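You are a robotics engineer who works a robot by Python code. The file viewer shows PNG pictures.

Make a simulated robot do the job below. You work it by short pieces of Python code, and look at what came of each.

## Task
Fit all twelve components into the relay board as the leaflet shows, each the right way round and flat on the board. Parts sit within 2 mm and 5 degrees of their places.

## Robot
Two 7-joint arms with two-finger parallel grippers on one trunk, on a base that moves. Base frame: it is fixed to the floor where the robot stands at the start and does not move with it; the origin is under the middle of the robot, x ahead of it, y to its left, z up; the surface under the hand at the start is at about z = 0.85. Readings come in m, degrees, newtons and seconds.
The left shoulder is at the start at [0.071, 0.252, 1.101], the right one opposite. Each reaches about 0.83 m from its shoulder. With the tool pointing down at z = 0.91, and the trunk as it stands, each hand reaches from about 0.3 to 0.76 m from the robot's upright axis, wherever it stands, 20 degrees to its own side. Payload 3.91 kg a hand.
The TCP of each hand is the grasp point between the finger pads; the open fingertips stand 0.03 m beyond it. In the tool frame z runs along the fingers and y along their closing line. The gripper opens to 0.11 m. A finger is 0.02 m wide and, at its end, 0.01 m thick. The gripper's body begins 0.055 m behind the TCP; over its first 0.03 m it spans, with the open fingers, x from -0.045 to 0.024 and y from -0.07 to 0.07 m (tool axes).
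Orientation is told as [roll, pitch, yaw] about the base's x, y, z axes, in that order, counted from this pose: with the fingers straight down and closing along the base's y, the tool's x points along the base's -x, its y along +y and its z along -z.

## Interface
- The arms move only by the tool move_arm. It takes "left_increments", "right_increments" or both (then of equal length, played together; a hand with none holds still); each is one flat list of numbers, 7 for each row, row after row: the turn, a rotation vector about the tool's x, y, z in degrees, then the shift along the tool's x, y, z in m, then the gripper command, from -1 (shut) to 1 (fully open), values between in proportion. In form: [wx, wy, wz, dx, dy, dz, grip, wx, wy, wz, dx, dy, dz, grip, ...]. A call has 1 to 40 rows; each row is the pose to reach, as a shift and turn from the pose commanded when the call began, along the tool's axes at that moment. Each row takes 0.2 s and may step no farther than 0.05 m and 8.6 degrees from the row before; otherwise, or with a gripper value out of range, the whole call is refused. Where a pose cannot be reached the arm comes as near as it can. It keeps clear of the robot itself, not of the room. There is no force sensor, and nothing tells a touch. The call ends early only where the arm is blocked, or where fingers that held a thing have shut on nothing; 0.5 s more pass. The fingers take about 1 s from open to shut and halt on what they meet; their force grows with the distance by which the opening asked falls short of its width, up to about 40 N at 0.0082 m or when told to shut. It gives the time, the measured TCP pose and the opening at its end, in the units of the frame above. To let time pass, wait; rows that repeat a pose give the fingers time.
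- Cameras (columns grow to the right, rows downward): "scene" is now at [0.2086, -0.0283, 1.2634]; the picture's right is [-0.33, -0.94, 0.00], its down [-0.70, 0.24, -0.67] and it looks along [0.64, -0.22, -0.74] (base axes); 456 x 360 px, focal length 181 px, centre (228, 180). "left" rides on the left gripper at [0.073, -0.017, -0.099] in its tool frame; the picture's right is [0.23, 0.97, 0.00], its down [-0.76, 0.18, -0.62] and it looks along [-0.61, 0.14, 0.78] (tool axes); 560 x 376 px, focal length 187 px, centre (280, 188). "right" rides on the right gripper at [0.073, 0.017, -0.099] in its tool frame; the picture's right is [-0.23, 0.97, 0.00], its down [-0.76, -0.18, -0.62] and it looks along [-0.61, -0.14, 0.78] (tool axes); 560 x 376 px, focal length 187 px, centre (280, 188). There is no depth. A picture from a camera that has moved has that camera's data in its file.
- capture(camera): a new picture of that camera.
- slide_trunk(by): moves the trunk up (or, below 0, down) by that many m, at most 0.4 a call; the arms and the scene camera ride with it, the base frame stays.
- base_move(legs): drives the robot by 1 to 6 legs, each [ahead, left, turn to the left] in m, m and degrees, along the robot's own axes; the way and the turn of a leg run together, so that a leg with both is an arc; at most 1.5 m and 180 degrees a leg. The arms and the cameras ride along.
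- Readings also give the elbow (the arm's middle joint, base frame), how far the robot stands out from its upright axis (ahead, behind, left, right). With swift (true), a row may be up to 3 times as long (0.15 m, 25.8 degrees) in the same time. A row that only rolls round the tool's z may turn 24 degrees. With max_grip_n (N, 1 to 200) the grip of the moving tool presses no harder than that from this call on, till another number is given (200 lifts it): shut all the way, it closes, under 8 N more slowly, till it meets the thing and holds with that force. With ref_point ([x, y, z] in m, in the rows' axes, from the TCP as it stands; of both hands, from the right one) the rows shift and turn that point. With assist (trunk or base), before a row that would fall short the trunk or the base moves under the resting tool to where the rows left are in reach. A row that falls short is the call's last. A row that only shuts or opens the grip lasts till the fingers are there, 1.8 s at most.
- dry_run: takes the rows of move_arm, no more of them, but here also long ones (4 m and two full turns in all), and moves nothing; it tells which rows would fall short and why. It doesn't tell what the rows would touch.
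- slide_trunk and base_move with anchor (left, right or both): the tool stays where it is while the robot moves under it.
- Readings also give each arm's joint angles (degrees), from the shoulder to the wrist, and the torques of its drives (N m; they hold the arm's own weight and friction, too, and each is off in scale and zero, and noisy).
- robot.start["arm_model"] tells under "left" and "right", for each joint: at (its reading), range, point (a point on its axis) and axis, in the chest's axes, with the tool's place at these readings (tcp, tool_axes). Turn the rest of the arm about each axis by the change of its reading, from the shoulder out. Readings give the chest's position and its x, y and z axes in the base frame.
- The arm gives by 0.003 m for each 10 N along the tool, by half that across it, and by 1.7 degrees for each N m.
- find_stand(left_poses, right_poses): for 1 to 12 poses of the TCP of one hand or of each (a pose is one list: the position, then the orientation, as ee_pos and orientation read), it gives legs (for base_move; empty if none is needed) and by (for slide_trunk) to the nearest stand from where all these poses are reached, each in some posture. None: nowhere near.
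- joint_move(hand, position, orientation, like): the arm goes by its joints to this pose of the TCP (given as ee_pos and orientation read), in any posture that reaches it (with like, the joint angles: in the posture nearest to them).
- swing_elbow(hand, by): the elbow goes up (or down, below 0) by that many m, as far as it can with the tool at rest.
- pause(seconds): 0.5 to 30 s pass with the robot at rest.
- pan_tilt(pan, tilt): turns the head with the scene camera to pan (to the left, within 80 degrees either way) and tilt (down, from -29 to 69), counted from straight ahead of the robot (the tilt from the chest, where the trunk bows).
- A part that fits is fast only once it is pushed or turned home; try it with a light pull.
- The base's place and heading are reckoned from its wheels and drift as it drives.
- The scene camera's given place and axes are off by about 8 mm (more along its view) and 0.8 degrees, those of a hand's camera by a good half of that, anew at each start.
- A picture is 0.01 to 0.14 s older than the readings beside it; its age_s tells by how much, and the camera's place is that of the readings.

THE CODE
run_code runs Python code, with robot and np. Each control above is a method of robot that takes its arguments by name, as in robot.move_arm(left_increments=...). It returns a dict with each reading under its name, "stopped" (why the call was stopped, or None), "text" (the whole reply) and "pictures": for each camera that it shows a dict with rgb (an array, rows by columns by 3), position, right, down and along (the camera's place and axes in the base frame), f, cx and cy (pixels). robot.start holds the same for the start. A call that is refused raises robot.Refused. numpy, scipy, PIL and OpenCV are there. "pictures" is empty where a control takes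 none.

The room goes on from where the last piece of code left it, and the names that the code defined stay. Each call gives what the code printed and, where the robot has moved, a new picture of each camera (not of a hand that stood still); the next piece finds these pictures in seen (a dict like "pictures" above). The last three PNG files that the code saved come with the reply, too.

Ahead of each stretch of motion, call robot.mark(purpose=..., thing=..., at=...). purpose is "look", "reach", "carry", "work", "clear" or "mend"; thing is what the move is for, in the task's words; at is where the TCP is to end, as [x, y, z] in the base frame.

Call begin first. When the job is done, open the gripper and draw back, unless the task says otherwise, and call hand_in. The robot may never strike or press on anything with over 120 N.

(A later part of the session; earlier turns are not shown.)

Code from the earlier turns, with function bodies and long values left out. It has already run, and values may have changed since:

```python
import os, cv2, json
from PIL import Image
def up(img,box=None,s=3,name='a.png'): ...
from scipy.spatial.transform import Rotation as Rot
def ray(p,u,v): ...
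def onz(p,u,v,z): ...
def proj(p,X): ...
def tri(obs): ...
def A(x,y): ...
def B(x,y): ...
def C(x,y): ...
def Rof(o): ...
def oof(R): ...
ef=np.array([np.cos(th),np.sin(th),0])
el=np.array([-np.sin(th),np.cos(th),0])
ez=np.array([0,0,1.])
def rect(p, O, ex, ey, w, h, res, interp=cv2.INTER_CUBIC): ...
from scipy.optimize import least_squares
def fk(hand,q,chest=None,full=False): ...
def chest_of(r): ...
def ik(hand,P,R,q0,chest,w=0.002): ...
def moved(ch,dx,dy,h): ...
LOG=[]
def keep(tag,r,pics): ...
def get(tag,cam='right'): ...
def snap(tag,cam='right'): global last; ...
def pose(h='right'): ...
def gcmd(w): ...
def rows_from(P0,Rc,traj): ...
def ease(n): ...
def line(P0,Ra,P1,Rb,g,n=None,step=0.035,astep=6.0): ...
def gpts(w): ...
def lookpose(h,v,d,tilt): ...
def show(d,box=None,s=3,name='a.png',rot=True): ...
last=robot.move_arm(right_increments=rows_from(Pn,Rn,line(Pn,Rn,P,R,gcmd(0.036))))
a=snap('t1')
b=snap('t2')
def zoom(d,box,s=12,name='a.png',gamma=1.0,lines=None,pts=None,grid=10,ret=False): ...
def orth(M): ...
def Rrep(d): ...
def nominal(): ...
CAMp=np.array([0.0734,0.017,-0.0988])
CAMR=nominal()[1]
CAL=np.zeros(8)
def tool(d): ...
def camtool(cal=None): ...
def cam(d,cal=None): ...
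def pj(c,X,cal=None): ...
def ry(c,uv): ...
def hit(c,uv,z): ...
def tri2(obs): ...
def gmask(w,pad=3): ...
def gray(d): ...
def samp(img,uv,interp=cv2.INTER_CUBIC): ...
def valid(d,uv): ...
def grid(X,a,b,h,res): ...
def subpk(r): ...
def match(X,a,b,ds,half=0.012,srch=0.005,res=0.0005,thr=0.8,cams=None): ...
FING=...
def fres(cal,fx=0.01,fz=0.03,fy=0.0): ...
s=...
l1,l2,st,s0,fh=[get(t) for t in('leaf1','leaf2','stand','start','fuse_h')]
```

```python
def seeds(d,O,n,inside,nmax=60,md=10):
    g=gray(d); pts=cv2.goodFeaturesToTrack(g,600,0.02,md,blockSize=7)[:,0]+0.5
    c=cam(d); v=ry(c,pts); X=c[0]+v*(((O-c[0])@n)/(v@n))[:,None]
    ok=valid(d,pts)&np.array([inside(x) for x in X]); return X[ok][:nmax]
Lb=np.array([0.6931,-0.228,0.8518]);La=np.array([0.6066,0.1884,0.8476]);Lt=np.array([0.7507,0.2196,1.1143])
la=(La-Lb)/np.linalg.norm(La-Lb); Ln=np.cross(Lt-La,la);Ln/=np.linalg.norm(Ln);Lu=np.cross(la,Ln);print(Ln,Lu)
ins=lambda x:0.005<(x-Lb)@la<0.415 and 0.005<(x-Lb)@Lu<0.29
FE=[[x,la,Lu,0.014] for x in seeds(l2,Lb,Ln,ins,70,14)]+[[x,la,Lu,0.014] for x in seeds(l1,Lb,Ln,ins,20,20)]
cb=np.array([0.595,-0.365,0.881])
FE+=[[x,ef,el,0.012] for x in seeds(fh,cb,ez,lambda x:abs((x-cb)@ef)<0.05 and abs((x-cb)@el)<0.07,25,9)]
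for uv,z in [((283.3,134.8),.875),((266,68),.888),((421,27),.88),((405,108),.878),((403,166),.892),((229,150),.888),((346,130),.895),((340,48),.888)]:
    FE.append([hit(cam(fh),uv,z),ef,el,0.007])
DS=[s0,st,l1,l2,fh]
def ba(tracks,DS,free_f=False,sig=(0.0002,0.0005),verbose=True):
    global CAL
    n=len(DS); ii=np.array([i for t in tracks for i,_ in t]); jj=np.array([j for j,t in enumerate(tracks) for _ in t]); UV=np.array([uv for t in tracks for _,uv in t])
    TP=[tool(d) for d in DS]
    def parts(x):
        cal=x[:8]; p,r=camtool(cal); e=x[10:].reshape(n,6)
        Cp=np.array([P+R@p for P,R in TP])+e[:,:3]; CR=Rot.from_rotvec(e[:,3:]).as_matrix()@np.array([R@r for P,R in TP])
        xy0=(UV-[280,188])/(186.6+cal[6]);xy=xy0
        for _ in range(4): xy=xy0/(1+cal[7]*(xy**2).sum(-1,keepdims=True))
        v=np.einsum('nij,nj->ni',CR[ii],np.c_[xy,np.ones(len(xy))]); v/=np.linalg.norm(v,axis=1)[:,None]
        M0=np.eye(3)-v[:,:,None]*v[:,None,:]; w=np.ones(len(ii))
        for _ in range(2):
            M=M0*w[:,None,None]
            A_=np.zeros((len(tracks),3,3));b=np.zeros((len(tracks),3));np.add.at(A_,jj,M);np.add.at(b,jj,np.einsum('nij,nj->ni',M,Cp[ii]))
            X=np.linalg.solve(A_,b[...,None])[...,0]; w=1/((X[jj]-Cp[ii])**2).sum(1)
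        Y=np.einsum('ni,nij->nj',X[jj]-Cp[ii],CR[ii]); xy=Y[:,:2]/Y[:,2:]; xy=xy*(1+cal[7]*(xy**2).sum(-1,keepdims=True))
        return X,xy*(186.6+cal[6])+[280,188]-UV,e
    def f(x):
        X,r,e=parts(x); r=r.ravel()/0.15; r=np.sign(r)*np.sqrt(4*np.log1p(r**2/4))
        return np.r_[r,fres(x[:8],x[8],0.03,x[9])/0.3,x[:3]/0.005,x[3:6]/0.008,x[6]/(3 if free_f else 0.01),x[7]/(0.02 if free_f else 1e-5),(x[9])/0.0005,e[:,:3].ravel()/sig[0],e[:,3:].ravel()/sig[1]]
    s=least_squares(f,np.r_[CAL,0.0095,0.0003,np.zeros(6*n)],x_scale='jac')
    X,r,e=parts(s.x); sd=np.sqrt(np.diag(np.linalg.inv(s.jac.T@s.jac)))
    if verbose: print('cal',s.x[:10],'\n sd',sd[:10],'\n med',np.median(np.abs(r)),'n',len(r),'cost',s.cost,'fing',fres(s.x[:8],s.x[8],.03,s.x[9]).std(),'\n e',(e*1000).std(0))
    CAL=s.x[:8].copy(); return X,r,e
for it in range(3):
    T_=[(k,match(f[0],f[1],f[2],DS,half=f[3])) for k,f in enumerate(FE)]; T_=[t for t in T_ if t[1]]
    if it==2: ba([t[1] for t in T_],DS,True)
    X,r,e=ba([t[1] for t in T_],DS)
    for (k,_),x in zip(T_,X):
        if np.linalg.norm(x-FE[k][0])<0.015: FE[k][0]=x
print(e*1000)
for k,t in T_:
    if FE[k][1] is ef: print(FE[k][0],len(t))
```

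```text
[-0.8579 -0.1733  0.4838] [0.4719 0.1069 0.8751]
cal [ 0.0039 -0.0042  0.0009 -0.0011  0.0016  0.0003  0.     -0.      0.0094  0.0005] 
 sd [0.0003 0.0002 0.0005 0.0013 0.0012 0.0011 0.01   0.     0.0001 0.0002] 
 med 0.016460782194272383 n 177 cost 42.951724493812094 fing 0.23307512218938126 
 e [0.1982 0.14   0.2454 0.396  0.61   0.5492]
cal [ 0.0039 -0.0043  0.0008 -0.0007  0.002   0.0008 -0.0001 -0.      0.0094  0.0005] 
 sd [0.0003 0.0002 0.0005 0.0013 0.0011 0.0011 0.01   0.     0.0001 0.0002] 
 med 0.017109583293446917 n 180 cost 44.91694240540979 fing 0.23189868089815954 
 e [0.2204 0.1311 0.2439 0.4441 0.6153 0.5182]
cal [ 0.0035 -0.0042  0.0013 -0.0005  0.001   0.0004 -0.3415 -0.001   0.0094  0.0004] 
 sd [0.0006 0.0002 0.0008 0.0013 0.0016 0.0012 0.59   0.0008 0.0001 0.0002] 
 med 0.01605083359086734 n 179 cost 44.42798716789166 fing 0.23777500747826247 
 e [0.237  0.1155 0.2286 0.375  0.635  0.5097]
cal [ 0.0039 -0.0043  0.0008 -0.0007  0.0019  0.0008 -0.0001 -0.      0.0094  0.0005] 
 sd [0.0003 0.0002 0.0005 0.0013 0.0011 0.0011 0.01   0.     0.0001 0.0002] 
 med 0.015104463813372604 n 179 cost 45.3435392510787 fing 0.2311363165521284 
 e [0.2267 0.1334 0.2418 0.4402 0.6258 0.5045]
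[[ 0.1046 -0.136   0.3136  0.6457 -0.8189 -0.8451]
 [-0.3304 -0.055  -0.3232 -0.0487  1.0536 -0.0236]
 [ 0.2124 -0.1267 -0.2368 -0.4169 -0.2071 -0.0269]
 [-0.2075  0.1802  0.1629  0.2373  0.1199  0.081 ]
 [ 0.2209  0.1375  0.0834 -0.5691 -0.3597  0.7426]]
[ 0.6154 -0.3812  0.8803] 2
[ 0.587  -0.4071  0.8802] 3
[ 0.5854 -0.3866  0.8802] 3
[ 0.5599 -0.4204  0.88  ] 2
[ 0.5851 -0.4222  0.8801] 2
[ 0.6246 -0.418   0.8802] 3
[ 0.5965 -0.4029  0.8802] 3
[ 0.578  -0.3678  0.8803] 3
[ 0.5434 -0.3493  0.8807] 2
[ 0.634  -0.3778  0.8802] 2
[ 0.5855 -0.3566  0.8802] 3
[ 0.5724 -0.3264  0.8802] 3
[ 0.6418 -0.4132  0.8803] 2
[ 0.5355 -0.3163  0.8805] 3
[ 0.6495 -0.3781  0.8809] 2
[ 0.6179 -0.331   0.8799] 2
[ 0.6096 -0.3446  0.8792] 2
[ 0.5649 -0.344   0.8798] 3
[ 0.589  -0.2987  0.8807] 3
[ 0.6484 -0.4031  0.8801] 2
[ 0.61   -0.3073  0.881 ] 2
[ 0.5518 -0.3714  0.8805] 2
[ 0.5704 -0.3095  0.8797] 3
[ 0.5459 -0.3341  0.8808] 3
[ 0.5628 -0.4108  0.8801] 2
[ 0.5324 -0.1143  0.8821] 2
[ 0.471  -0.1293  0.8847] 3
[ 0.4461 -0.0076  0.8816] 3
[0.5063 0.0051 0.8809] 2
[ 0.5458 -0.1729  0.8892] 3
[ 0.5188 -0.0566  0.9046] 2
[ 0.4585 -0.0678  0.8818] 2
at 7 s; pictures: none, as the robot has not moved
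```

```python
CAL[6:]=0
for d in LOG: d.pop('m',None)
def rgbf(d):
    if 'f32' not in d: d['f32']=np.ascontiguousarray(d['rgb']).astype(np.float32)
    return d['f32']
def boxedges(lo,hi,eye,skip=()):
    # eye in the box's frame; visible edges
    E=[]; b=[lo,hi]
    vis={(a,s):(eye[a]>hi[a] if s else eye[a]<lo[a]) for a in range(3) for s in(0,1)}
    for a in range(3):
        o=[k for k in range(3) if k!=a]
        for s in(0,1):
            for t in(0,1):
                p=np.zeros(3);p[o[0]]=b[s][o[0]];p[o[1]]=b[t][o[1]];q=p.copy();p[a]=lo[a];q[a]=hi[a]
                E.append((p,q,(vis[o[0],s] or vis[o[1],t]) and (a,s,t) not in skip,(a,s,t)))
    return E
def segpts(p,q,n,m=0.13):
    t=np.linspace(m,1-m,n)[:,None]; return p+(q-p)*t,np.tile((q-p)/np.linalg.norm(q-p),(n,1))
def boxmodel(L,W,H,eye,z0=0,skip=(),n=(10,6,6),off=(0,0)):
    X=[];T=[];V=[]
    for p,q,v,k in boxedges(np.array([-L/2+off[0],-W/2+off[1],z0]),np.array([L/2+off[0],W/2+off[1],H]),eye,skip):
        x,t=segpts(p,q,n[k[0]]);X.append(x);T.append(t);V+=[v]*len(x)
    return np.vstack(X),np.vstack(T),np.array(V)
def edgemeas(d,uv,nr,rad,thr=4):
    s=np.arange(-rad-.5,rad+.51,0.125); tg=nr[:,::-1]*[1,-1]
    pr=np.mean([samp(rgbf(d),(uv+tg*o)[:,None,:]+s[None,:,None]*nr[:,None,:]) for o in(-.7,0,.7)],0)
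    g=np.linalg.norm(pr[:,8:]-pr[:,:-8],axis=2); sm=s[4:-4]
    pk=(g[:,1:-1]>=g[:,:-2])&(g[:,1:-1]>=g[:,2:]); sc_=g[:,1:-1]*pk*np.exp(-0.5*(sm[1:-1]/rad)**2)
    k=sc_.argmax(1)+1; i=np.arange(len(uv)); a,b,c_=g[i,k-1],g[i,k],g[i,k+1]
    o=sm[k]+0.125*np.clip(0.5*(a-c_)/np.minimum(a-2*b+c_,-1e-6),-1,1)
    return o,(b>thr)&(sc_.max(1)>0)
def efit(model,x0,sd,views,rads=(2.5,1.5,1.0,0.9),thr=4,verbose=True):
    # model(x,view index,camera)->X,T,V ; views: (d,c)
    x=np.array(x0,float); x0=x.copy(); sd=np.array(sd,float)
    for rad in rads:
        M=[]
        for k,(d,c) in enumerate(views):
            X,T,V=model(x,k,c); uv=pj(c,X); t=pj(c,X+T*1e-4)-uv; t/=np.linalg.norm(t,axis=1)[:,None]+1e-12; nr=t[:,::-1]*[1,-1]
            o,ok=edgemeas(d,uv,nr,rad,thr); ok&=V&(d['vf'](X,uv) if 'vf' in d else valid(d,uv)); M.append((ok,(uv+nr*o[:,None])[ok],nr[ok]))
        def f(z):
            xx=x0+z*sd
            r=np.concatenate([((pj(c,model(xx,k,c)[0][M[k][0]])-M[k][1])*M[k][2]).sum(1) for k,(d,c) in enumerate(views)])/0.3
            return np.r_[np.sign(r)*np.sqrt(2*np.log1p(r*r/2)),z]
        s=least_squares(f,(x-x0)/sd); x=x0+s.x*sd
    e=np.sqrt(np.diag(np.linalg.inv(s.jac.T@s.jac)))*sd
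    if verbose: print('  n',[int(m[0].sum()) for m in M],'rms %.2f'%(s.fun[:-len(x)].std()*.3))
    return x,e,M
def Rz(a): return Rot.from_euler('z',a,degrees=True).as_matrix()
def overlay(d,c,X,V,M=None,half=None,size=480,gamma=0.7):
    uv=pj(c,X[V]); m=(uv.min(0)+uv.max(0))/2; h=int(half or (np.ptp(uv,axis=0).max()/2+6))
    x0=int(np.clip(m[0]-h,0,560-2*h));y0=int(np.clip(m[1]-h,0,376-2*h)); s=max(2,int(round(size/(2*h))))
    im=zoom(d,(x0,y0,x0+2*h,y0+2*h),s,gamma=gamma,ret=True,grid=10)
    for p in uv: cv2.circle(im,tuple(int(v*16) for v in((p[0]-x0)*s-.5,(p[1]-y0)*s-.5)),20,(0,255,255),-1,cv2.LINE_AA,4)
    if M is not None:
        for p in M[1]: cv2.circle(im,tuple(int(v*16) for v in((p[0]-x0)*s-.5,(p[1]-y0)*s-.5)),14,(255,0,255),-1,cv2.LINE_AA,4)
    return cv2.resize(im,(size,size),interpolation=cv2.INTER_AREA)
def wbox(x,k,c):
    R=Rz(x[2]);O=np.array([x[0],x[1],x[5]]); X,T,V=boxmodel(x[3],x[4],x[6]-x[5],R.T@(c[0]-O)); return O+X@R.T,T@R.T,V
views=[(d,cam(d)) for d in(fh,st,s0)]
print('screw',tri2([(cam(fh),(170,61)),(cam(st),(260,92.5)),(cam(s0),(298,143.5))]))
ims=[]
for nm,uv,yaw,L,W,z1 in [('relayA',(266.5,69),12,.028,.012,.885),('relayB',(229,150),102,.028,.012,.885),('grey',(421,27.5),102,.018,.013,.881),('trafo',(403.5,166),12,.038,.032,.894),('greenA',(406.3,108),102,.028,.013,.881)]:
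    p=hit(cam(fh),uv,z1)
    x,e,M=efit(wbox,[p[0],p[1],yaw,L,W,.864,z1],[.003,.003,5,.002,.002,.003,.003],views)
    print(nm,x,e)
    ims.append(np.vstack([overlay(d,c,*wbox(x,k,c)[::2],M[k],size=310) for k,(d,c) in enumerate(views)]))
Image.fromarray(np.hstack(ims)).save('a.png')
```

```text
screw (array([ 0.4662, -0.2196,  0.862 ]), [array([ 0.64, -0.45]), array([ 0.09, -0.38]), array([-0.27,  0.55])])
  n [54, 61, 56] rms 0.27
relayA [ 0.4708 -0.1286 15.5979  0.0253  0.0131  0.8687  0.886 ] [0.0001 0.0001 0.2867 0.0002 0.0001 0.0009 0.0004]
  n [65, 65, 54] rms 0.27
relayB [  0.5463  -0.1745 102.2402   0.0278   0.0129   0.8632   0.8869] [0.0002 0.0001 0.3865 0.0001 0.0001 0.0004 0.0003]
  n [63, 57, 62] rms 0.27
grey [  0.4456  -0.0064 101.943    0.0202   0.014    0.8617   0.8793] [0.     0.0001 0.2618 0.0001 0.0001 0.0003 0.0002]
  n [66, 13, 4] rms 0.24
trafo [ 0.5667  0.0199 12.5459  0.0411  0.0339  0.863   0.8936] [0.0006 0.0007 0.2457 0.0003 0.0002 0.0012 0.001 ]
  n [64, 64, 51] rms 0.31
greenA [  0.5072   0.0083 100.541    0.0305   0.014    0.8604   0.8776] [0.0002 0.0003 0.3224 0.0002 0.0001 0.0005 0.0004]
at 7 s; pictures: a.png
```

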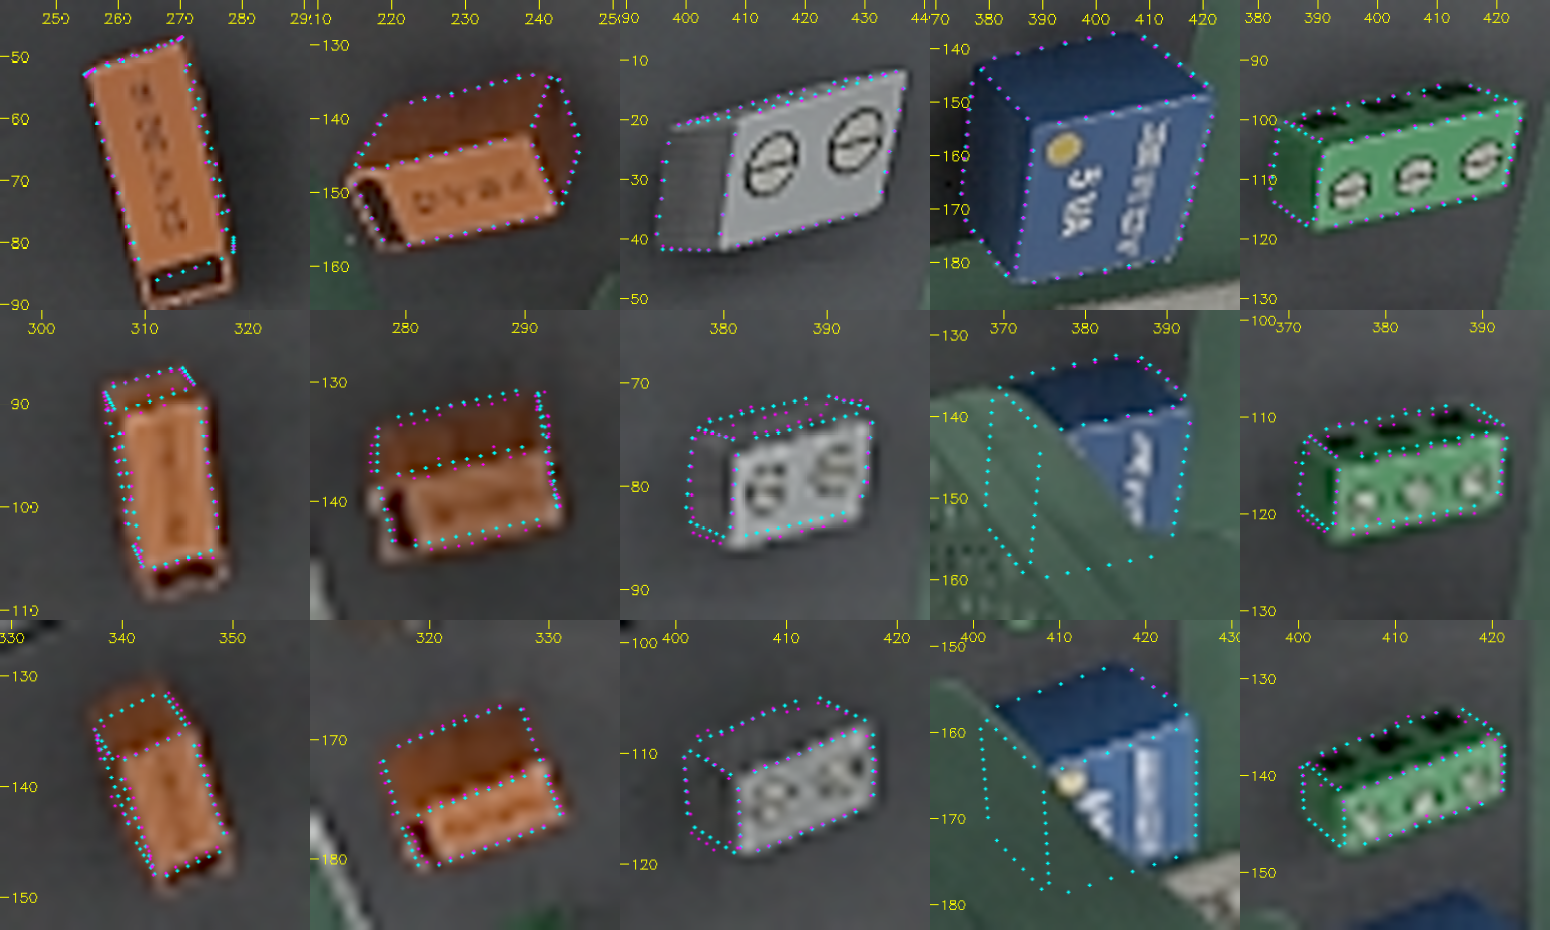

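```python
ZT=0.862; ZB=0.8802
cur=fh
def now(): return tool(cur)
def run(traj,tag,**kw):
    global last,cur
    P,R=now()
    last=robot.move_arm(right_increments=rows_from(P,R,traj),**kw); stp=last['stopped']; tq=last['right_joint torques']
    cur=snap(tag); cur['tq']=tq; P2,R2=now()
    print(tag,'at',P2,oof(R2).round(2),'err mm',((P2-traj[-1][0])*1000).round(2),'deg',(np.degrees(Rot.from_matrix(R2@traj[-1][1].T).as_rotvec())).round(2),'w',last['right_width'],'stopped',stp,'j7',last['right_joint angles'][6])
    return cur
def go(P,yaw,g,tag,n=None,step=0.03,**kw):
    Pn,Rn=now(); return run(line(Pn,Rn,np.array(P,float),Rof([0,0,yaw]),g,n=n,step=step),tag,**kw)
c=cam(fh)
q=hit(c,[(276.3,124.7),(285.2,123),(290.2,144.7),(281,146.5)],0.876);print(q,q.mean(0),np.degrees(np.arctan2(*((q[2]+q[3]-q[0]-q[1])[[1,0]]))))
print(hit(c,[(275.2,118.9),(285.5,116.9)],ZT))
F=q.mean(0)
d=go([F[0],F[1],0.914],12.5,gcmd(0.028),'fuse_p')
zoom(d,(240,110,330,200),12,'a.png',0.7)
```

```text
[[ 0.5226 -0.122   0.876 ]
 [ 0.5209 -0.1125  0.876 ]
 [ 0.5456 -0.1067  0.876 ]
 [ 0.5477 -0.1172  0.876 ]] [ 0.5342 -0.1146  0.876 ] 12.065724767326506
[[ 0.5211 -0.1234  0.862 ]
 [ 0.519  -0.1119  0.862 ]]
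fuse_p at [ 0.5372 -0.1146  0.9137] [-0.15  0.11 12.44] err mm [ 3.   0.  -0.3] deg [-0.17  0.07 -0.06] w 0.0282 stopped None j7 -106.9
at 8 s; pictures: scene, right, a.png
```

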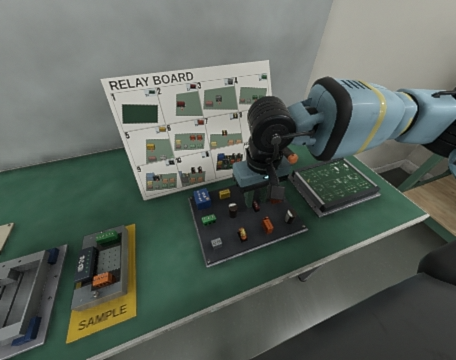

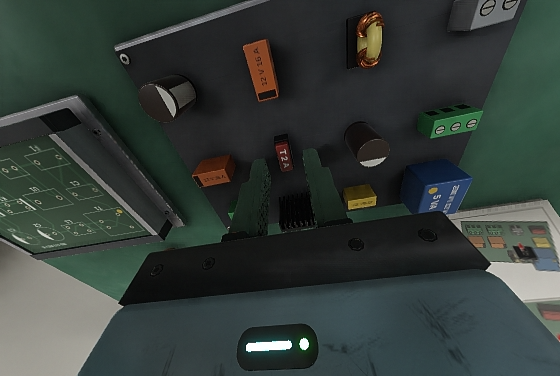

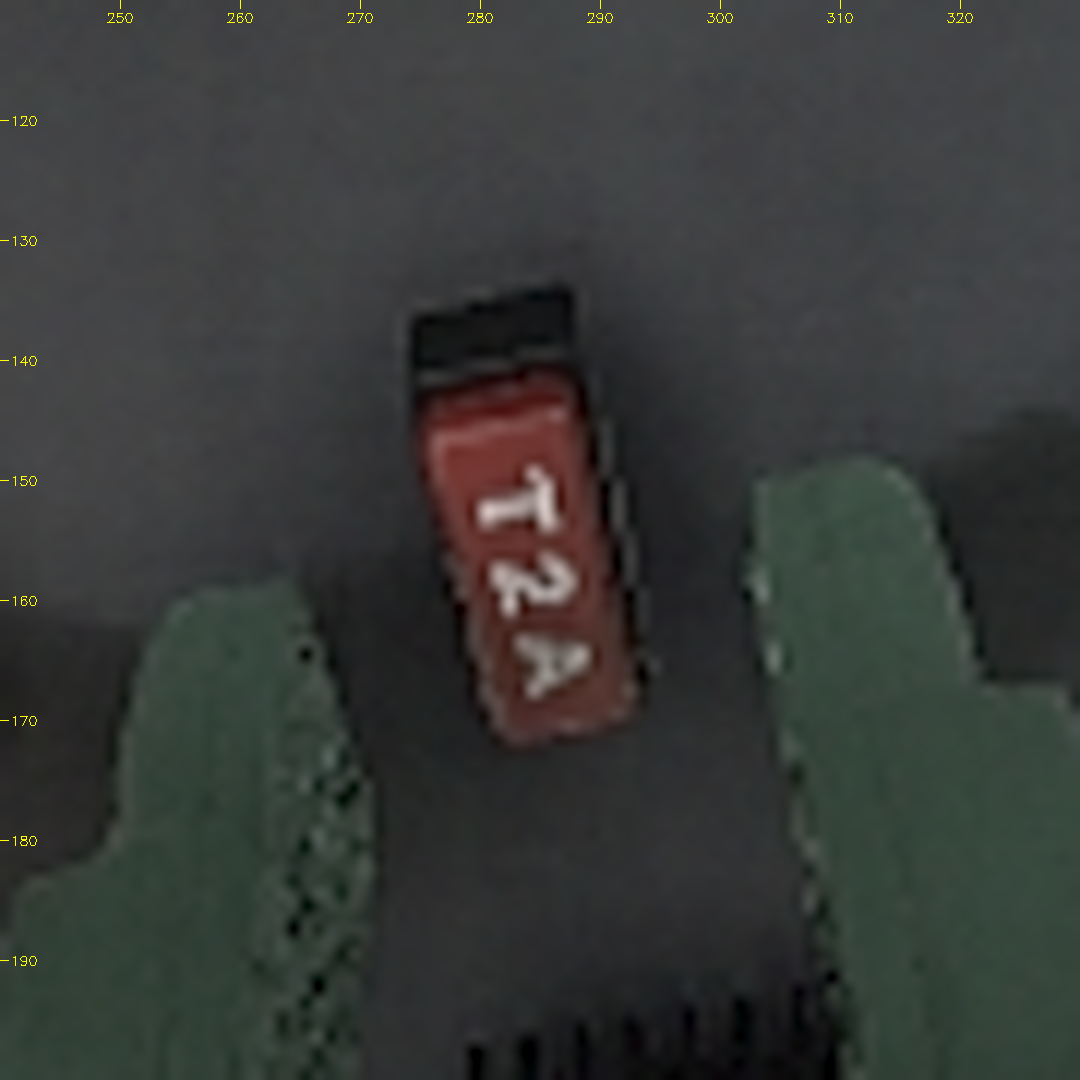

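```python
fp=get('fuse_p')
def fusemodel(dm,eye):
    L,W,H,L2,W2,H2=dm
    # base: edges of its lower part and the sides; cover: top face
    X1,T1,V1=boxmodel(L,W,H,eye,skip=[(1,0 if eye[0]>0 else 1,1),(0,0 if eye[1]>0 else 1,1)])
    X2,T2,V2=boxmodel(L2,W2,H2,eye,z0=H,skip=[(2,s,t) for s in(0,1) for t in(0,1)]+[(0,0,0),(0,1,0)])
    return np.vstack([X1,X2]),np.vstack([T1,T2]),np.r_[V1,V2]
def world(mod):
    def m(x,k,c):
        R=Rz(x[2]);O=np.array([x[0],x[1],x[3]]); X,T,V=mod(x[4:],R.T@(c[0]-O)); return O+X@R.T,T@R.T,V
    return m
views=[(d,cam(d)) for d in(fp,fh,st,s0)]
x,e,M=efit(world(fusemodel),[.5337,-.1147,12.3,ZT,.028,.0115,.011,.025,.0095,.016],[.002,.002,3,.001,.001,.001,.002,.001,.001,.002],views,rads=(1.5,1.2,1,.9))
print(x,e); XF=x
ims=[np.vstack([overlay(d,c,*world(fusemodel)(x,k,c)[::2],M[k],size=400) for k,(d,c) in enumerate(views[:2])])]
bm=lambda dm,eye:boxmodel(*dm,eye)
for nm,x0 in [('relayA',[.4722,-.1282,15,ZT,.029,.013,.025]),('relayB',[.5463,-.175,102.3,ZT,.029,.013,.025]),('greenA',[.507,.008,101,ZT,.030,.014,.017]),('trafo',[.5667,.02,12.5,ZT,.041,.034,.031])]:
    x,e,M=efit(world(bm),x0,[.002,.002,3,.002,.001,.001,.002],views[:2],rads=(1.5,1.2,1,.9)); print(nm,x,e)
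    if nm!='relayA': ims.append(np.vstack([overlay(d,c,*world(bm)(x,k,c)[::2],M[k],size=400) for k,(d,c) in enumerate(views[:2])]))
Image.fromarray(np.hstack(ims)).save('a.png')
DS=[s0,st,l1,l2,fh,fp]
T_=[(k,match(f[0],f[1],f[2],DS,half=f[3])) for k,f in enumerate(FE)]; T_=[t for t in T_ if t[1]]
X,r,e=ba([t[1] for t in T_],DS); print(e*1000); print([tool(d)[0] for d in DS])
```

```text
n [79, 84, 79, 81] rms 0.29
[ 0.5348 -0.1149 11.3125  0.862   0.03    0.0103  0.0126  0.0248  0.0103  0.0125] [0.0002 0.     0.1849 0.0004 0.0003 0.0001 0.0003 0.0002 0.0001 0.0004]
  n [41, 61] rms 0.27
relayA [ 0.4721 -0.1283 13.523   0.8652  0.0279  0.0129  0.0241] [0.0002 0.0001 0.2213 0.0016 0.0003 0.0002 0.0012]
  n [53, 65] rms 0.21
relayB [  0.5462  -0.175  103.0668   0.8634   0.0288   0.0126   0.0241] [0.0003 0.0002 0.2982 0.0006 0.0001 0.0001 0.0003]
  n [48, 61] rms 0.30
greenA [ 0.5068  0.0066 98.9916  0.8638  0.0304  0.0132  0.0164] [0.0001 0.0003 0.2279 0.0005 0.0002 0.0001 0.0002]
  n [36, 66] rms 0.27
trafo [ 0.569   0.0227 12.5426  0.8582  0.0421  0.0348  0.0318] [0.0002 0.0003 0.2085 0.0004 0.0002 0.0001 0.0002]
cal [ 0.004  -0.0038  0.0016 -0.0045 -0.0001 -0.0024  0.0003 -0.      0.0094  0.0004] 
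 sd [0.0003 0.0002 0.0005 0.0011 0.001  0.0009 0.01   0.     0.0001 0.0002] 
 med 0.020317525163804362 n 198 cost 73.97641908086538 fing 0.2795158471850035 
 e [0.3783 0.1889 0.2161 0.4989 0.6651 0.4713]
[[ 0.1396 -0.064   0.2977  0.8496 -0.8724 -0.8521]
 [-0.3019 -0.0557 -0.3277  0.0474  1.1723 -0.1887]
 [ 0.0969 -0.1015 -0.1719 -0.376  -0.128   0.0637]
 [ 0.0267  0.0628  0.2315  0.0614 -0.14   -0.048 ]
 [ 0.6264 -0.2209 -0.0305 -0.7959 -0.6403  0.6395]
 [-0.5877  0.3792  0.0009 -0.0379  0.2986  0.3947]]
[array([ 0.3648, -0.2303,  1.1324]), array([ 0.4702, -0.1797,  1.1336]), array([ 0.7278, -0.0607,  1.1354]), array([ 0.6928, -0.0859,  1.0443]), array([ 0.5301, -0.1136,  0.9746]), array([ 0.5372, -0.1146,  0.9137])]
at 8 s; pictures: a.png
```

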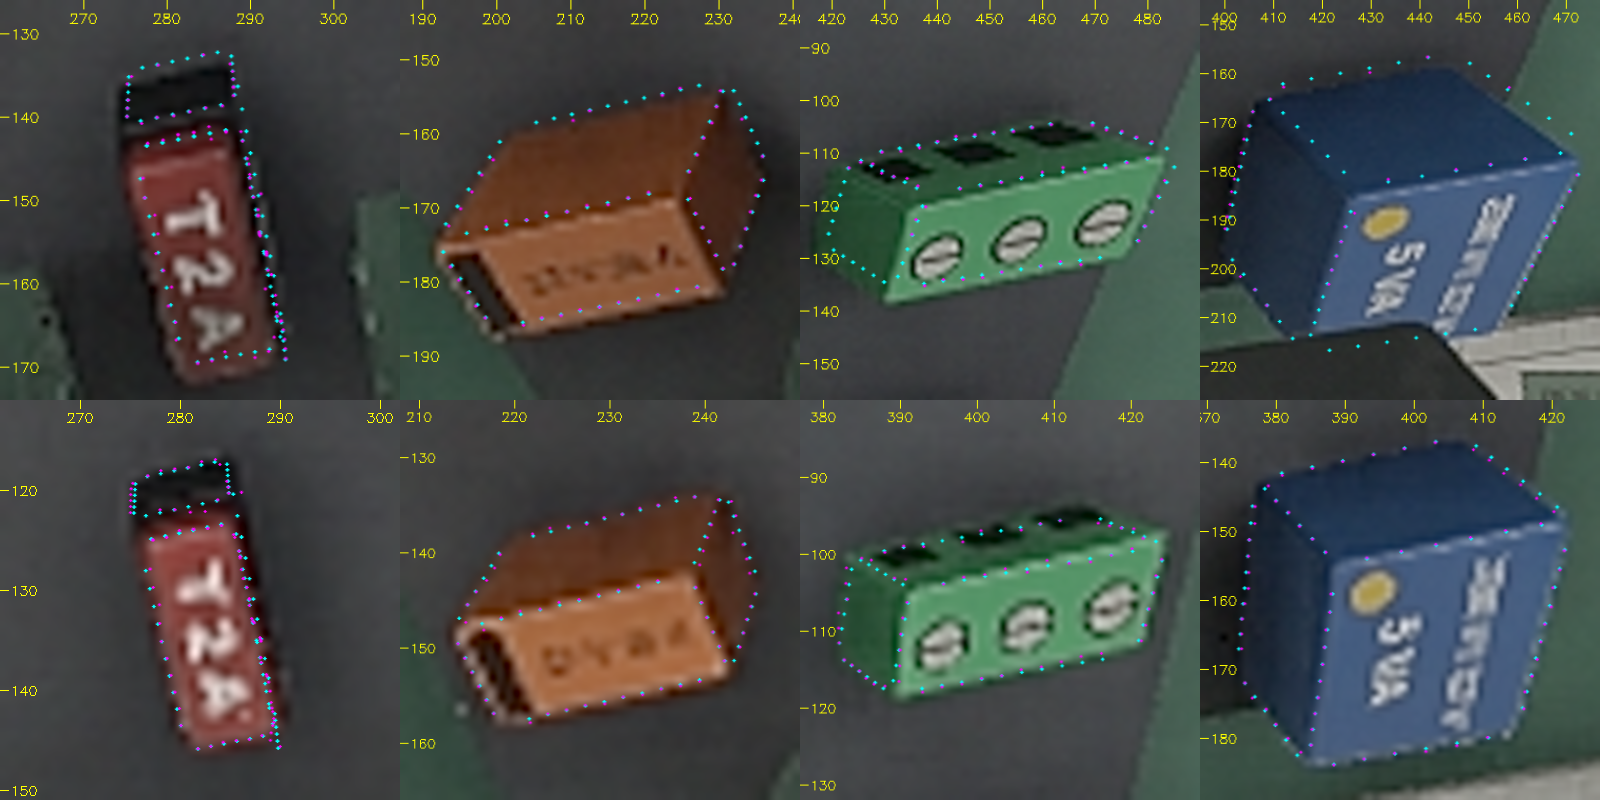

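```python
def inc(Pa,Ra,Pb,Rb): return Ra.T@(Pb-Pa),Ra.T@Rb
Lbr=np.array([0.689,-0.223,0.857]); _Lu,_Ln=Lu,Ln; Lu=ef*0.5+ez*0.866; Ln=-ef*0.866+ez*0.5
Rl_=lookpose(0.15,0.27,0.20,25)[1]; Lu,Ln=_Lu,_Ln
incs=[inc(st['P'],st['R'],np.array([0.72801427,-0.0610816,1.13414089]),Rl_),inc(l1['P'],l1['R'],np.array([0.69326128,-0.08401138,1.04687089]),Rl_),
      inc(l2['P'],l2['R'],np.array([0.52978345,-0.11431288,0.975]),Rof([0,0,12.5])),inc(*tool(fh),np.array([F[0],F[1],0.914]),Rof([0,0,12.5]))]
Pc,Rc=np.array([0.4703,-0.1797,1.1332]),Rof([0,0,12.42]); st['cmd']=(Pc,Rc)
for d,(dp,dR) in zip((l1,l2,fh,fp),incs):
    Pc,Rc=Pc+Rc@dp,Rc@dR; d['cmd']=(Pc,Rc)
FE+=[[hit(cam(fp),uv,z),ef,el,0.005] for uv,z in [((440,130),.879),((455.5,126.5),.879),((472,122.5),.879),((431,190),.893),((124,59),.863),((267,95),.887),((262,60),.887),((373,163),.895),((200,181),.887),((358,202),.88)]]
for it in range(2):
    cams=None if it==0 else [(cam(d)[0]+e[i,:3],Rot.from_rotvec(e[i,3:]).as_matrix()@cam(d)[1]) for i,d in enumerate(DS)]
    T_=[(k,match(f[0],f[1],f[2],DS,half=f[3],cams=cams)) for k,f in enumerate(FE)]; T_=[t for t in T_ if t[1]]
    X,r,e=ba([t[1] for t in T_],DS,sig=(0.0007,0.0012))
    for (k,_),x in zip(T_,X):
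        if np.linalg.norm(x-FE[k][0])<0.01: FE[k][0]=x
rv=lambda R,Q:np.degrees(Rot.from_matrix(R@Q.T).as_rotvec()).round(2)
chm=(np.mean([d['chest'][0] for d in DS[1:]],0),orth(np.mean([d['chest'][1] for d in DS[1:]],0)))
for i,d in enumerate(DS):
    if i==0: continue
    Pc,Rc=d['cmd']; Pk,Rk=fk('right',d['q'],chm)
    print(d['tag'],'\n tcp',((d['P']-Pc)*1e3).round(1),rv(d['R'],Rc),'\n cam',((tool(d)[0]-Pc)*1e3).round(1),rv(tool(d)[1],Rc),'\n fk ',((Pk-Pc)*1e3).round(1),rv(Rk,Rc))
    Rv=Rot.from_rotvec(e[i,3:]).as_matrix()@tool(d)[1]; Pv=d['position']+e[i,:3]-Rv@CAMp
    print(' vis',((Pv-Pc)*1e3).round(1),rv(Rv,Rc))
a=snap('t'); print(np.abs(a['rgb'].astype(float)-fp['rgb']).mean(),a['position'],fp['position'])
```

```text
cal [ 0.0039 -0.0041  0.0008 -0.001   0.0007 -0.0002  0.0001 -0.      0.0094  0.0005] 
 sd [0.0004 0.0004 0.0006 0.0022 0.0023 0.0016 0.01   0.     0.0001 0.0002] 
 med 0.020598714590107647 n 226 cost 71.97454872392777 fing 0.23328799200935327 
 e [0.4653 0.3912 0.453  0.5854 0.4521 0.6321]
cal [ 0.0039 -0.004   0.0008 -0.0011  0.0006 -0.0003  0.     -0.      0.0094  0.0005] 
 sd [0.0004 0.0004 0.0006 0.0022 0.0023 0.0016 0.01   0.     0.0001 0.0002] 
 med 0.020661248898960594 n 231 cost 68.99277935126342 fing 0.2337055249108041 
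 e [0.464  0.3856 0.4559 0.5736 0.4366 0.6313]
stand 
 tcp [-0.3  0.6  0.4] [-0.1  -0.02 -0.12] 
 cam [-0.1 -0.   0.4] [-0.03 -0.05 -0.05] 
 fk  [-0.6 -1.  -0.2] [-0.01  0.01 -0.05]
 vis [-0.3 -0.2 -0.1] [-0.01 -0.03 -0.03]
leaf1 
 tcp [-0.2  1.2  2.3] [-0.08  0.1   0.1 ] 
 cam [-0.3  0.4  1.5] [-0.12  0.14 -0.03] 
 fk  [-0.2  0.5 -0.4] [-0.11  0.18  0.09]
 vis [-0.2  0.   1.3] [-0.15  0.13 -0.01]
leaf2 
 tcp [-1.4 -1.1  0.4] [-0.09  0.08  0.08] 
 cam [-0.7 -0.8 -0.3] [-0.06 -0.04  0.13] 
 fk  [-0.9 -1.5 -0.5] [-0.1  -0.07  0.2 ]
 vis [-1.  -0.9  0.3] [-0.05 -0.03  0.12]
fuse_h 
 tcp [-1.5 -0.6 -1.2] [-0.19  0.06  0.08] 
 cam [-1.2 -0.7  0.3] [-0.12  0.21 -0.  ] 
 fk  [-0.8 -0.5  0.1] [-0.04  0.11  0.15]
 vis [-0.4 -0.7  0.1] [-0.17  0.18  0.04]
fuse_p 
 tcp [-0.1 -1.4 -1. ] [-0.24  0.29 -0.  ] 
 cam [ 1.6 -0.9 -0. ] [-0.29  0.28 -0.06] 
 fk  [ 0.9 -0.8 -0.2] [-0.23  0.23  0.01]
 vis [ 0.8 -0.1 -0.3] [-0.3   0.31 -0.04]
1.7770263424518744 [ 0.462  -0.1135  1.0126] [ 0.462  -0.1135  1.0126]
at 8 s; pictures: none, as the robot has not moved
```

```python
def setc(DS,e):
    for i,d in enumerate(DS):
        c=cam(d); d['c']=(c[0]+e[i,:3],Rot.from_rotvec(e[i,3:]).as_matrix()@c[1])
def C_(d): return d.get('c') or cam(d)
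def vtool(d):
    c=C_(d); p,r=camtool(); R=c[1]@r.T; return c[0]-R@p,R
setc(DS,e); CMD=fp['cmd']
for k,t in T_:
    if FE[k][3]<0.01: print(FE[k][0],len(t))
print('board z',np.median([FE[k][0][2] for k,t in T_ if FE[k][3]==0.012]))
views=[(d,C_(d)) for d in(fp,fh,st,s0)]
x,e,M=efit(world(fusemodel),[.5342,-.1147,12.3,ZT,.028,.0115,.011,.025,.0095,.015],[.002,.002,3,.001,.001,.001,.002,.001,.001,.002],views[:2],rads=(1.2,1,.9,.9))
print(x,e); XF=x
ims=[np.vstack([overlay(d,c,*world(fusemodel)(x,k,c)[::2],M[k],size=400) for k,(d,c) in enumerate(views[:2])])]
for nm,x0 in [('relayA',[.4722,-.1282,15,ZT,.029,.013,.025]),('relayB',[.5463,-.175,102.3,ZT,.029,.013,.025]),('greenA',[.507,.008,101,ZT,.030,.014,.017]),('trafo',[.5667,.02,12.5,ZT,.041,.034,.031]),('grey',[.4456,-.0064,102,ZT,.020,.014,.017])]:
    x,e,M=efit(world(bm),x0,[.002,.002,3,.002,.001,.001,.002],views[:2],rads=(2,1.5,1.2,1,.9)); print(nm,x,e)
    if nm not in('relayA','grey'): ims.append(np.vstack([overlay(d,c,*world(bm)(x,k,c)[::2],M[k],size=400) for k,(d,c) in enumerate(views[:2])]))
Image.fromarray(np.hstack(ims)).save('a.png'); print(vtool(fp)[0],CMD[0])
```

```text
[ 0.533  -0.1135  0.8793] 3
[ 0.4697 -0.1283  0.8849] 4
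[ 0.4465 -0.0069  0.8813] 3
[0.5055 0.0068 0.8805] 4
[0.5631 0.0198 0.8939] 2
[ 0.5481 -0.1743  0.8843] 4
[ 0.5188 -0.0566  0.9046] 3
[ 0.4573 -0.0675  0.8829] 3
[ 0.5101 -0.0037  0.8808] 2
[0.5076 0.0057 0.8814] 4
[0.5049 0.0158 0.8808] 2
[0.5547 0.0034 0.8942] 2
[ 0.4672 -0.2206  0.8628] 2
[ 0.4847 -0.126   0.8873] 4
[ 0.4668 -0.1274  0.8951] 4
[ 0.5275 -0.0522  0.8965] 3
[ 0.5492 -0.1848  0.8873] 4
board z 0.8802699683983908
  n [86, 86] rms 0.23
[ 0.5342 -0.1148 11.8796  0.8629  0.0285  0.0117  0.0098  0.0245  0.0102  0.0149] [0.0003 0.     0.2004 0.0006 0.0003 0.0001 0.0003 0.0002 0.0001 0.0004]
  n [54, 61] rms 0.21
relayA [ 0.473  -0.1285 12.8723  0.8599  0.028   0.0128  0.0263] [0.0001 0.0001 0.2093 0.0013 0.0002 0.0001 0.0011]
  n [66, 65] rms 0.19
relayB [  0.5471  -0.1748 102.0953   0.863    0.0279   0.0129   0.0239] [0.0003 0.0002 0.2656 0.0005 0.0001 0.0001 0.0002]
  n [65, 64] rms 0.23
greenA [  0.5069   0.006  102.354    0.8633   0.0301   0.0136   0.017 ] [0.0001 0.0003 0.1874 0.0004 0.0001 0.0001 0.0002]
  n [50, 66] rms 0.26
trafo [ 0.5677  0.0202 12.7527  0.8617  0.0413  0.0343  0.0308] [0.0002 0.0003 0.1763 0.0004 0.0002 0.0001 0.0002]
  n [30, 63] rms 0.18
grey [  0.4464  -0.0072 102.2472   0.8615   0.0201   0.0139   0.0183] [0.     0.0002 0.2311 0.0003 0.0001 0.0001 0.0001]
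[ 0.5364 -0.1138  0.9134] [ 0.5356 -0.1137  0.9137]
at 8 s; pictures: a.png
```

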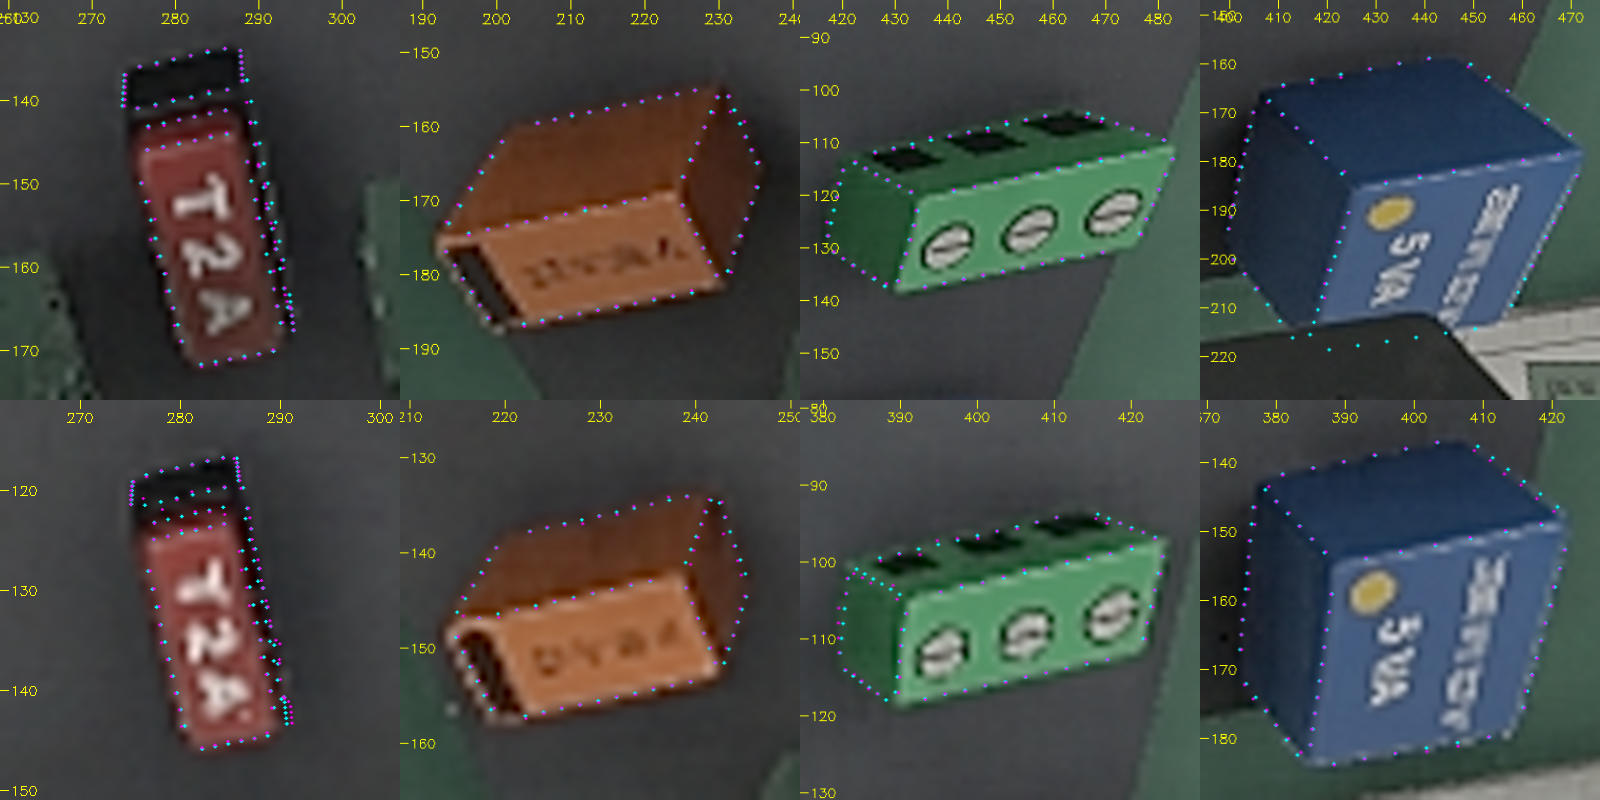

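```python
ZT=0.8625
def fused(d):
    Pk,Rk=fk('right',d['q'],chm); Pc,Rc=tool(d)
    return 0.45*Pc+0.25*d['P']+0.3*Pk,orth(0.5*Rc+0.2*d['R']+0.3*Rk)
def run(traj,tag,**kw):
    global last,cur,CMD
    last=robot.move_arm(right_increments=rows_from(*CMD,traj),**kw); stp=last['stopped']; tq=last['right_joint torques']; txt=last['text']
    CMD=(traj[-1][0].copy(),traj[-1][1].copy())
    cur=snap(tag); cur['tq']=tq; cur['cmd']=CMD; P2,R2=fused(cur)
    print(tag,'at',P2,oof(R2).round(2),'-cmd mm',((P2-CMD[0])*1000).round(1),'deg',rv(R2,CMD[1]),'w',last['right_width'],'j7',last['right_joint angles'][6],'tq',tq,'chest z',last['chest position'][2])
    if stp: print('STOPPED',stp,txt)
    return cur
def go(P,yaw,g,tag,n=None,step=0.03,**kw):
    return run(line(*CMD,np.array(P,float),Rof([0,0,yaw]),g,n=n,step=step),tag,**kw)
P=np.array([0.5337,-0.1147,0.8955]); R=Rof([0.1,-0.1,12.3])
robot.mark(purpose='reach',thing='fuse',at=P.tolist())
d=run(line(*CMD,P,R,gcmd(0.022),n=3),'fuse_d')
zoom(d,(240,120,330,210),10,'a.png',0.7)
x,e,M=efit(world(fusemodel),XF,[.002,.002,1,.0003]+[1e-5]*6,[(d,cam(d))],rads=(2,1.5,1,.9)); Pt,Rt=tool(d); print('fuse in tool',Rt.T@(x[[0,1,3]]-Pt))
```

```text
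fuse_d at [ 0.5331 -0.1148  0.8957] [-0.23 -0.35 12.51] -cmd mm [-0.6 -0.1  0.2] deg [-0.27 -0.31  0.21] w 0.0223 j7 -106.0 tq [13.88, -0.7, 8.09, 1.1, 0.09, -0.15, -0.06] chest z 1.111
  n [88] rms 0.25
fuse in tool [-0.0001  0.0003  0.0333]
at 9 s; pictures: scene, right, a.png
```

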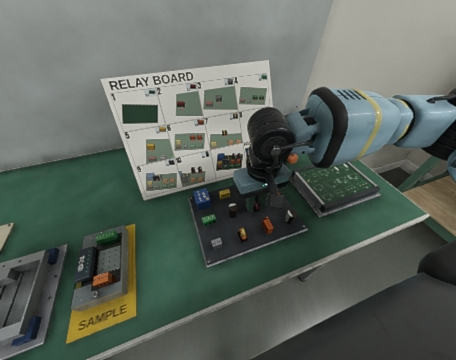

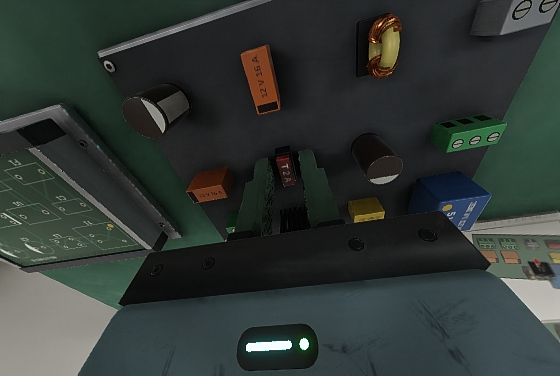

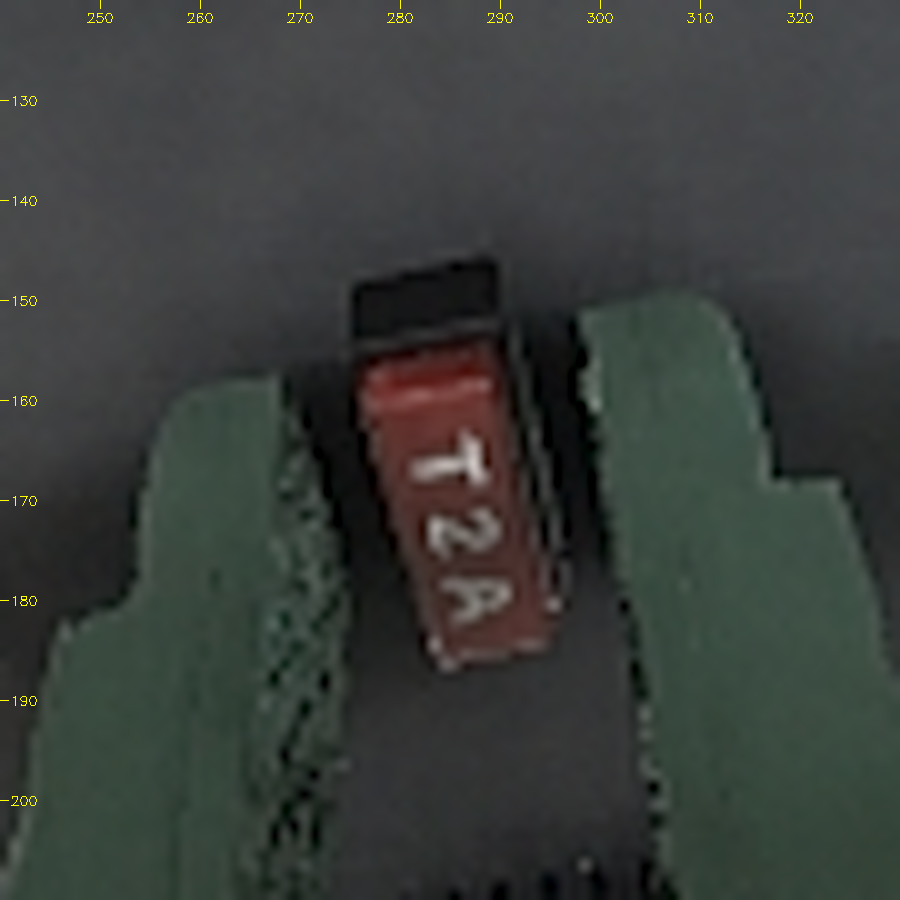

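```python
d=run([(*CMD,-1)],'fuse_g',max_grip_n=30)
zoom(d,(240,120,330,210),10,'a.png',0.7)
# bench axes: u to the right, v away from the robot
BO=np.array([0.5935,-0.3585,ZB]); BY=12.3
def bw(u,v,h=0.):
    R=Rz(BY); return BO+np.asarray(v)[...,None]*R[:,0]-np.asarray(u)[...,None]*R[:,1]+np.asarray(h)[...,None]*ez
def wb(X):
    Y=(np.asarray(X)-BO)@Rz(BY); return np.stack([-Y[...,1],Y[...,0],Y[...,2]],-1)
def topview(d,res=0.00014,U=(-.1,.1),V=(-.075,.075),h=0.,c=None,ticks=True,gamma=0.75):
    u=np.arange(U[0]+res/2,U[1],res); v=np.arange(V[1]-res/2,V[0],-res); uu,vv=np.meshgrid(u,v)
    im=samp(rgbf(d),pj(c or C_(d),bw(uu,vv,h))); im=((np.clip(im,0,255)/255)**gamma*255).astype(np.uint8)
    if ticks:
        for k in range(-20,21):
            x=int((k*.01-U[0])/res);y=int((V[1]-k*.01)/res)
            cv2.line(im,(x,0),(x,8),(255,255,0));cv2.putText(im,str(k*10),(x-12,22),0,.45,(255,255,0));cv2.line(im,(0,y),(8,y),(255,255,0));cv2.putText(im,str(k*10),(10,y+5),0,.45,(255,255,0))
    return im
Image.fromarray(topview(fh)).save('b.png')
```

```text
fuse_g at [ 0.5335 -0.1151  0.8957] [-0.11 -0.09 12.49] -cmd mm [-0.2 -0.4  0.2] deg [-0.2  -0.03  0.19] w 0.0109 j7 -106.4 tq [14.26, -0.89, 7.93, 0.88, 0.12, -0.05, 0.0] chest z 1.111
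at 10 s; pictures: scene, right, a.png, b.png
```

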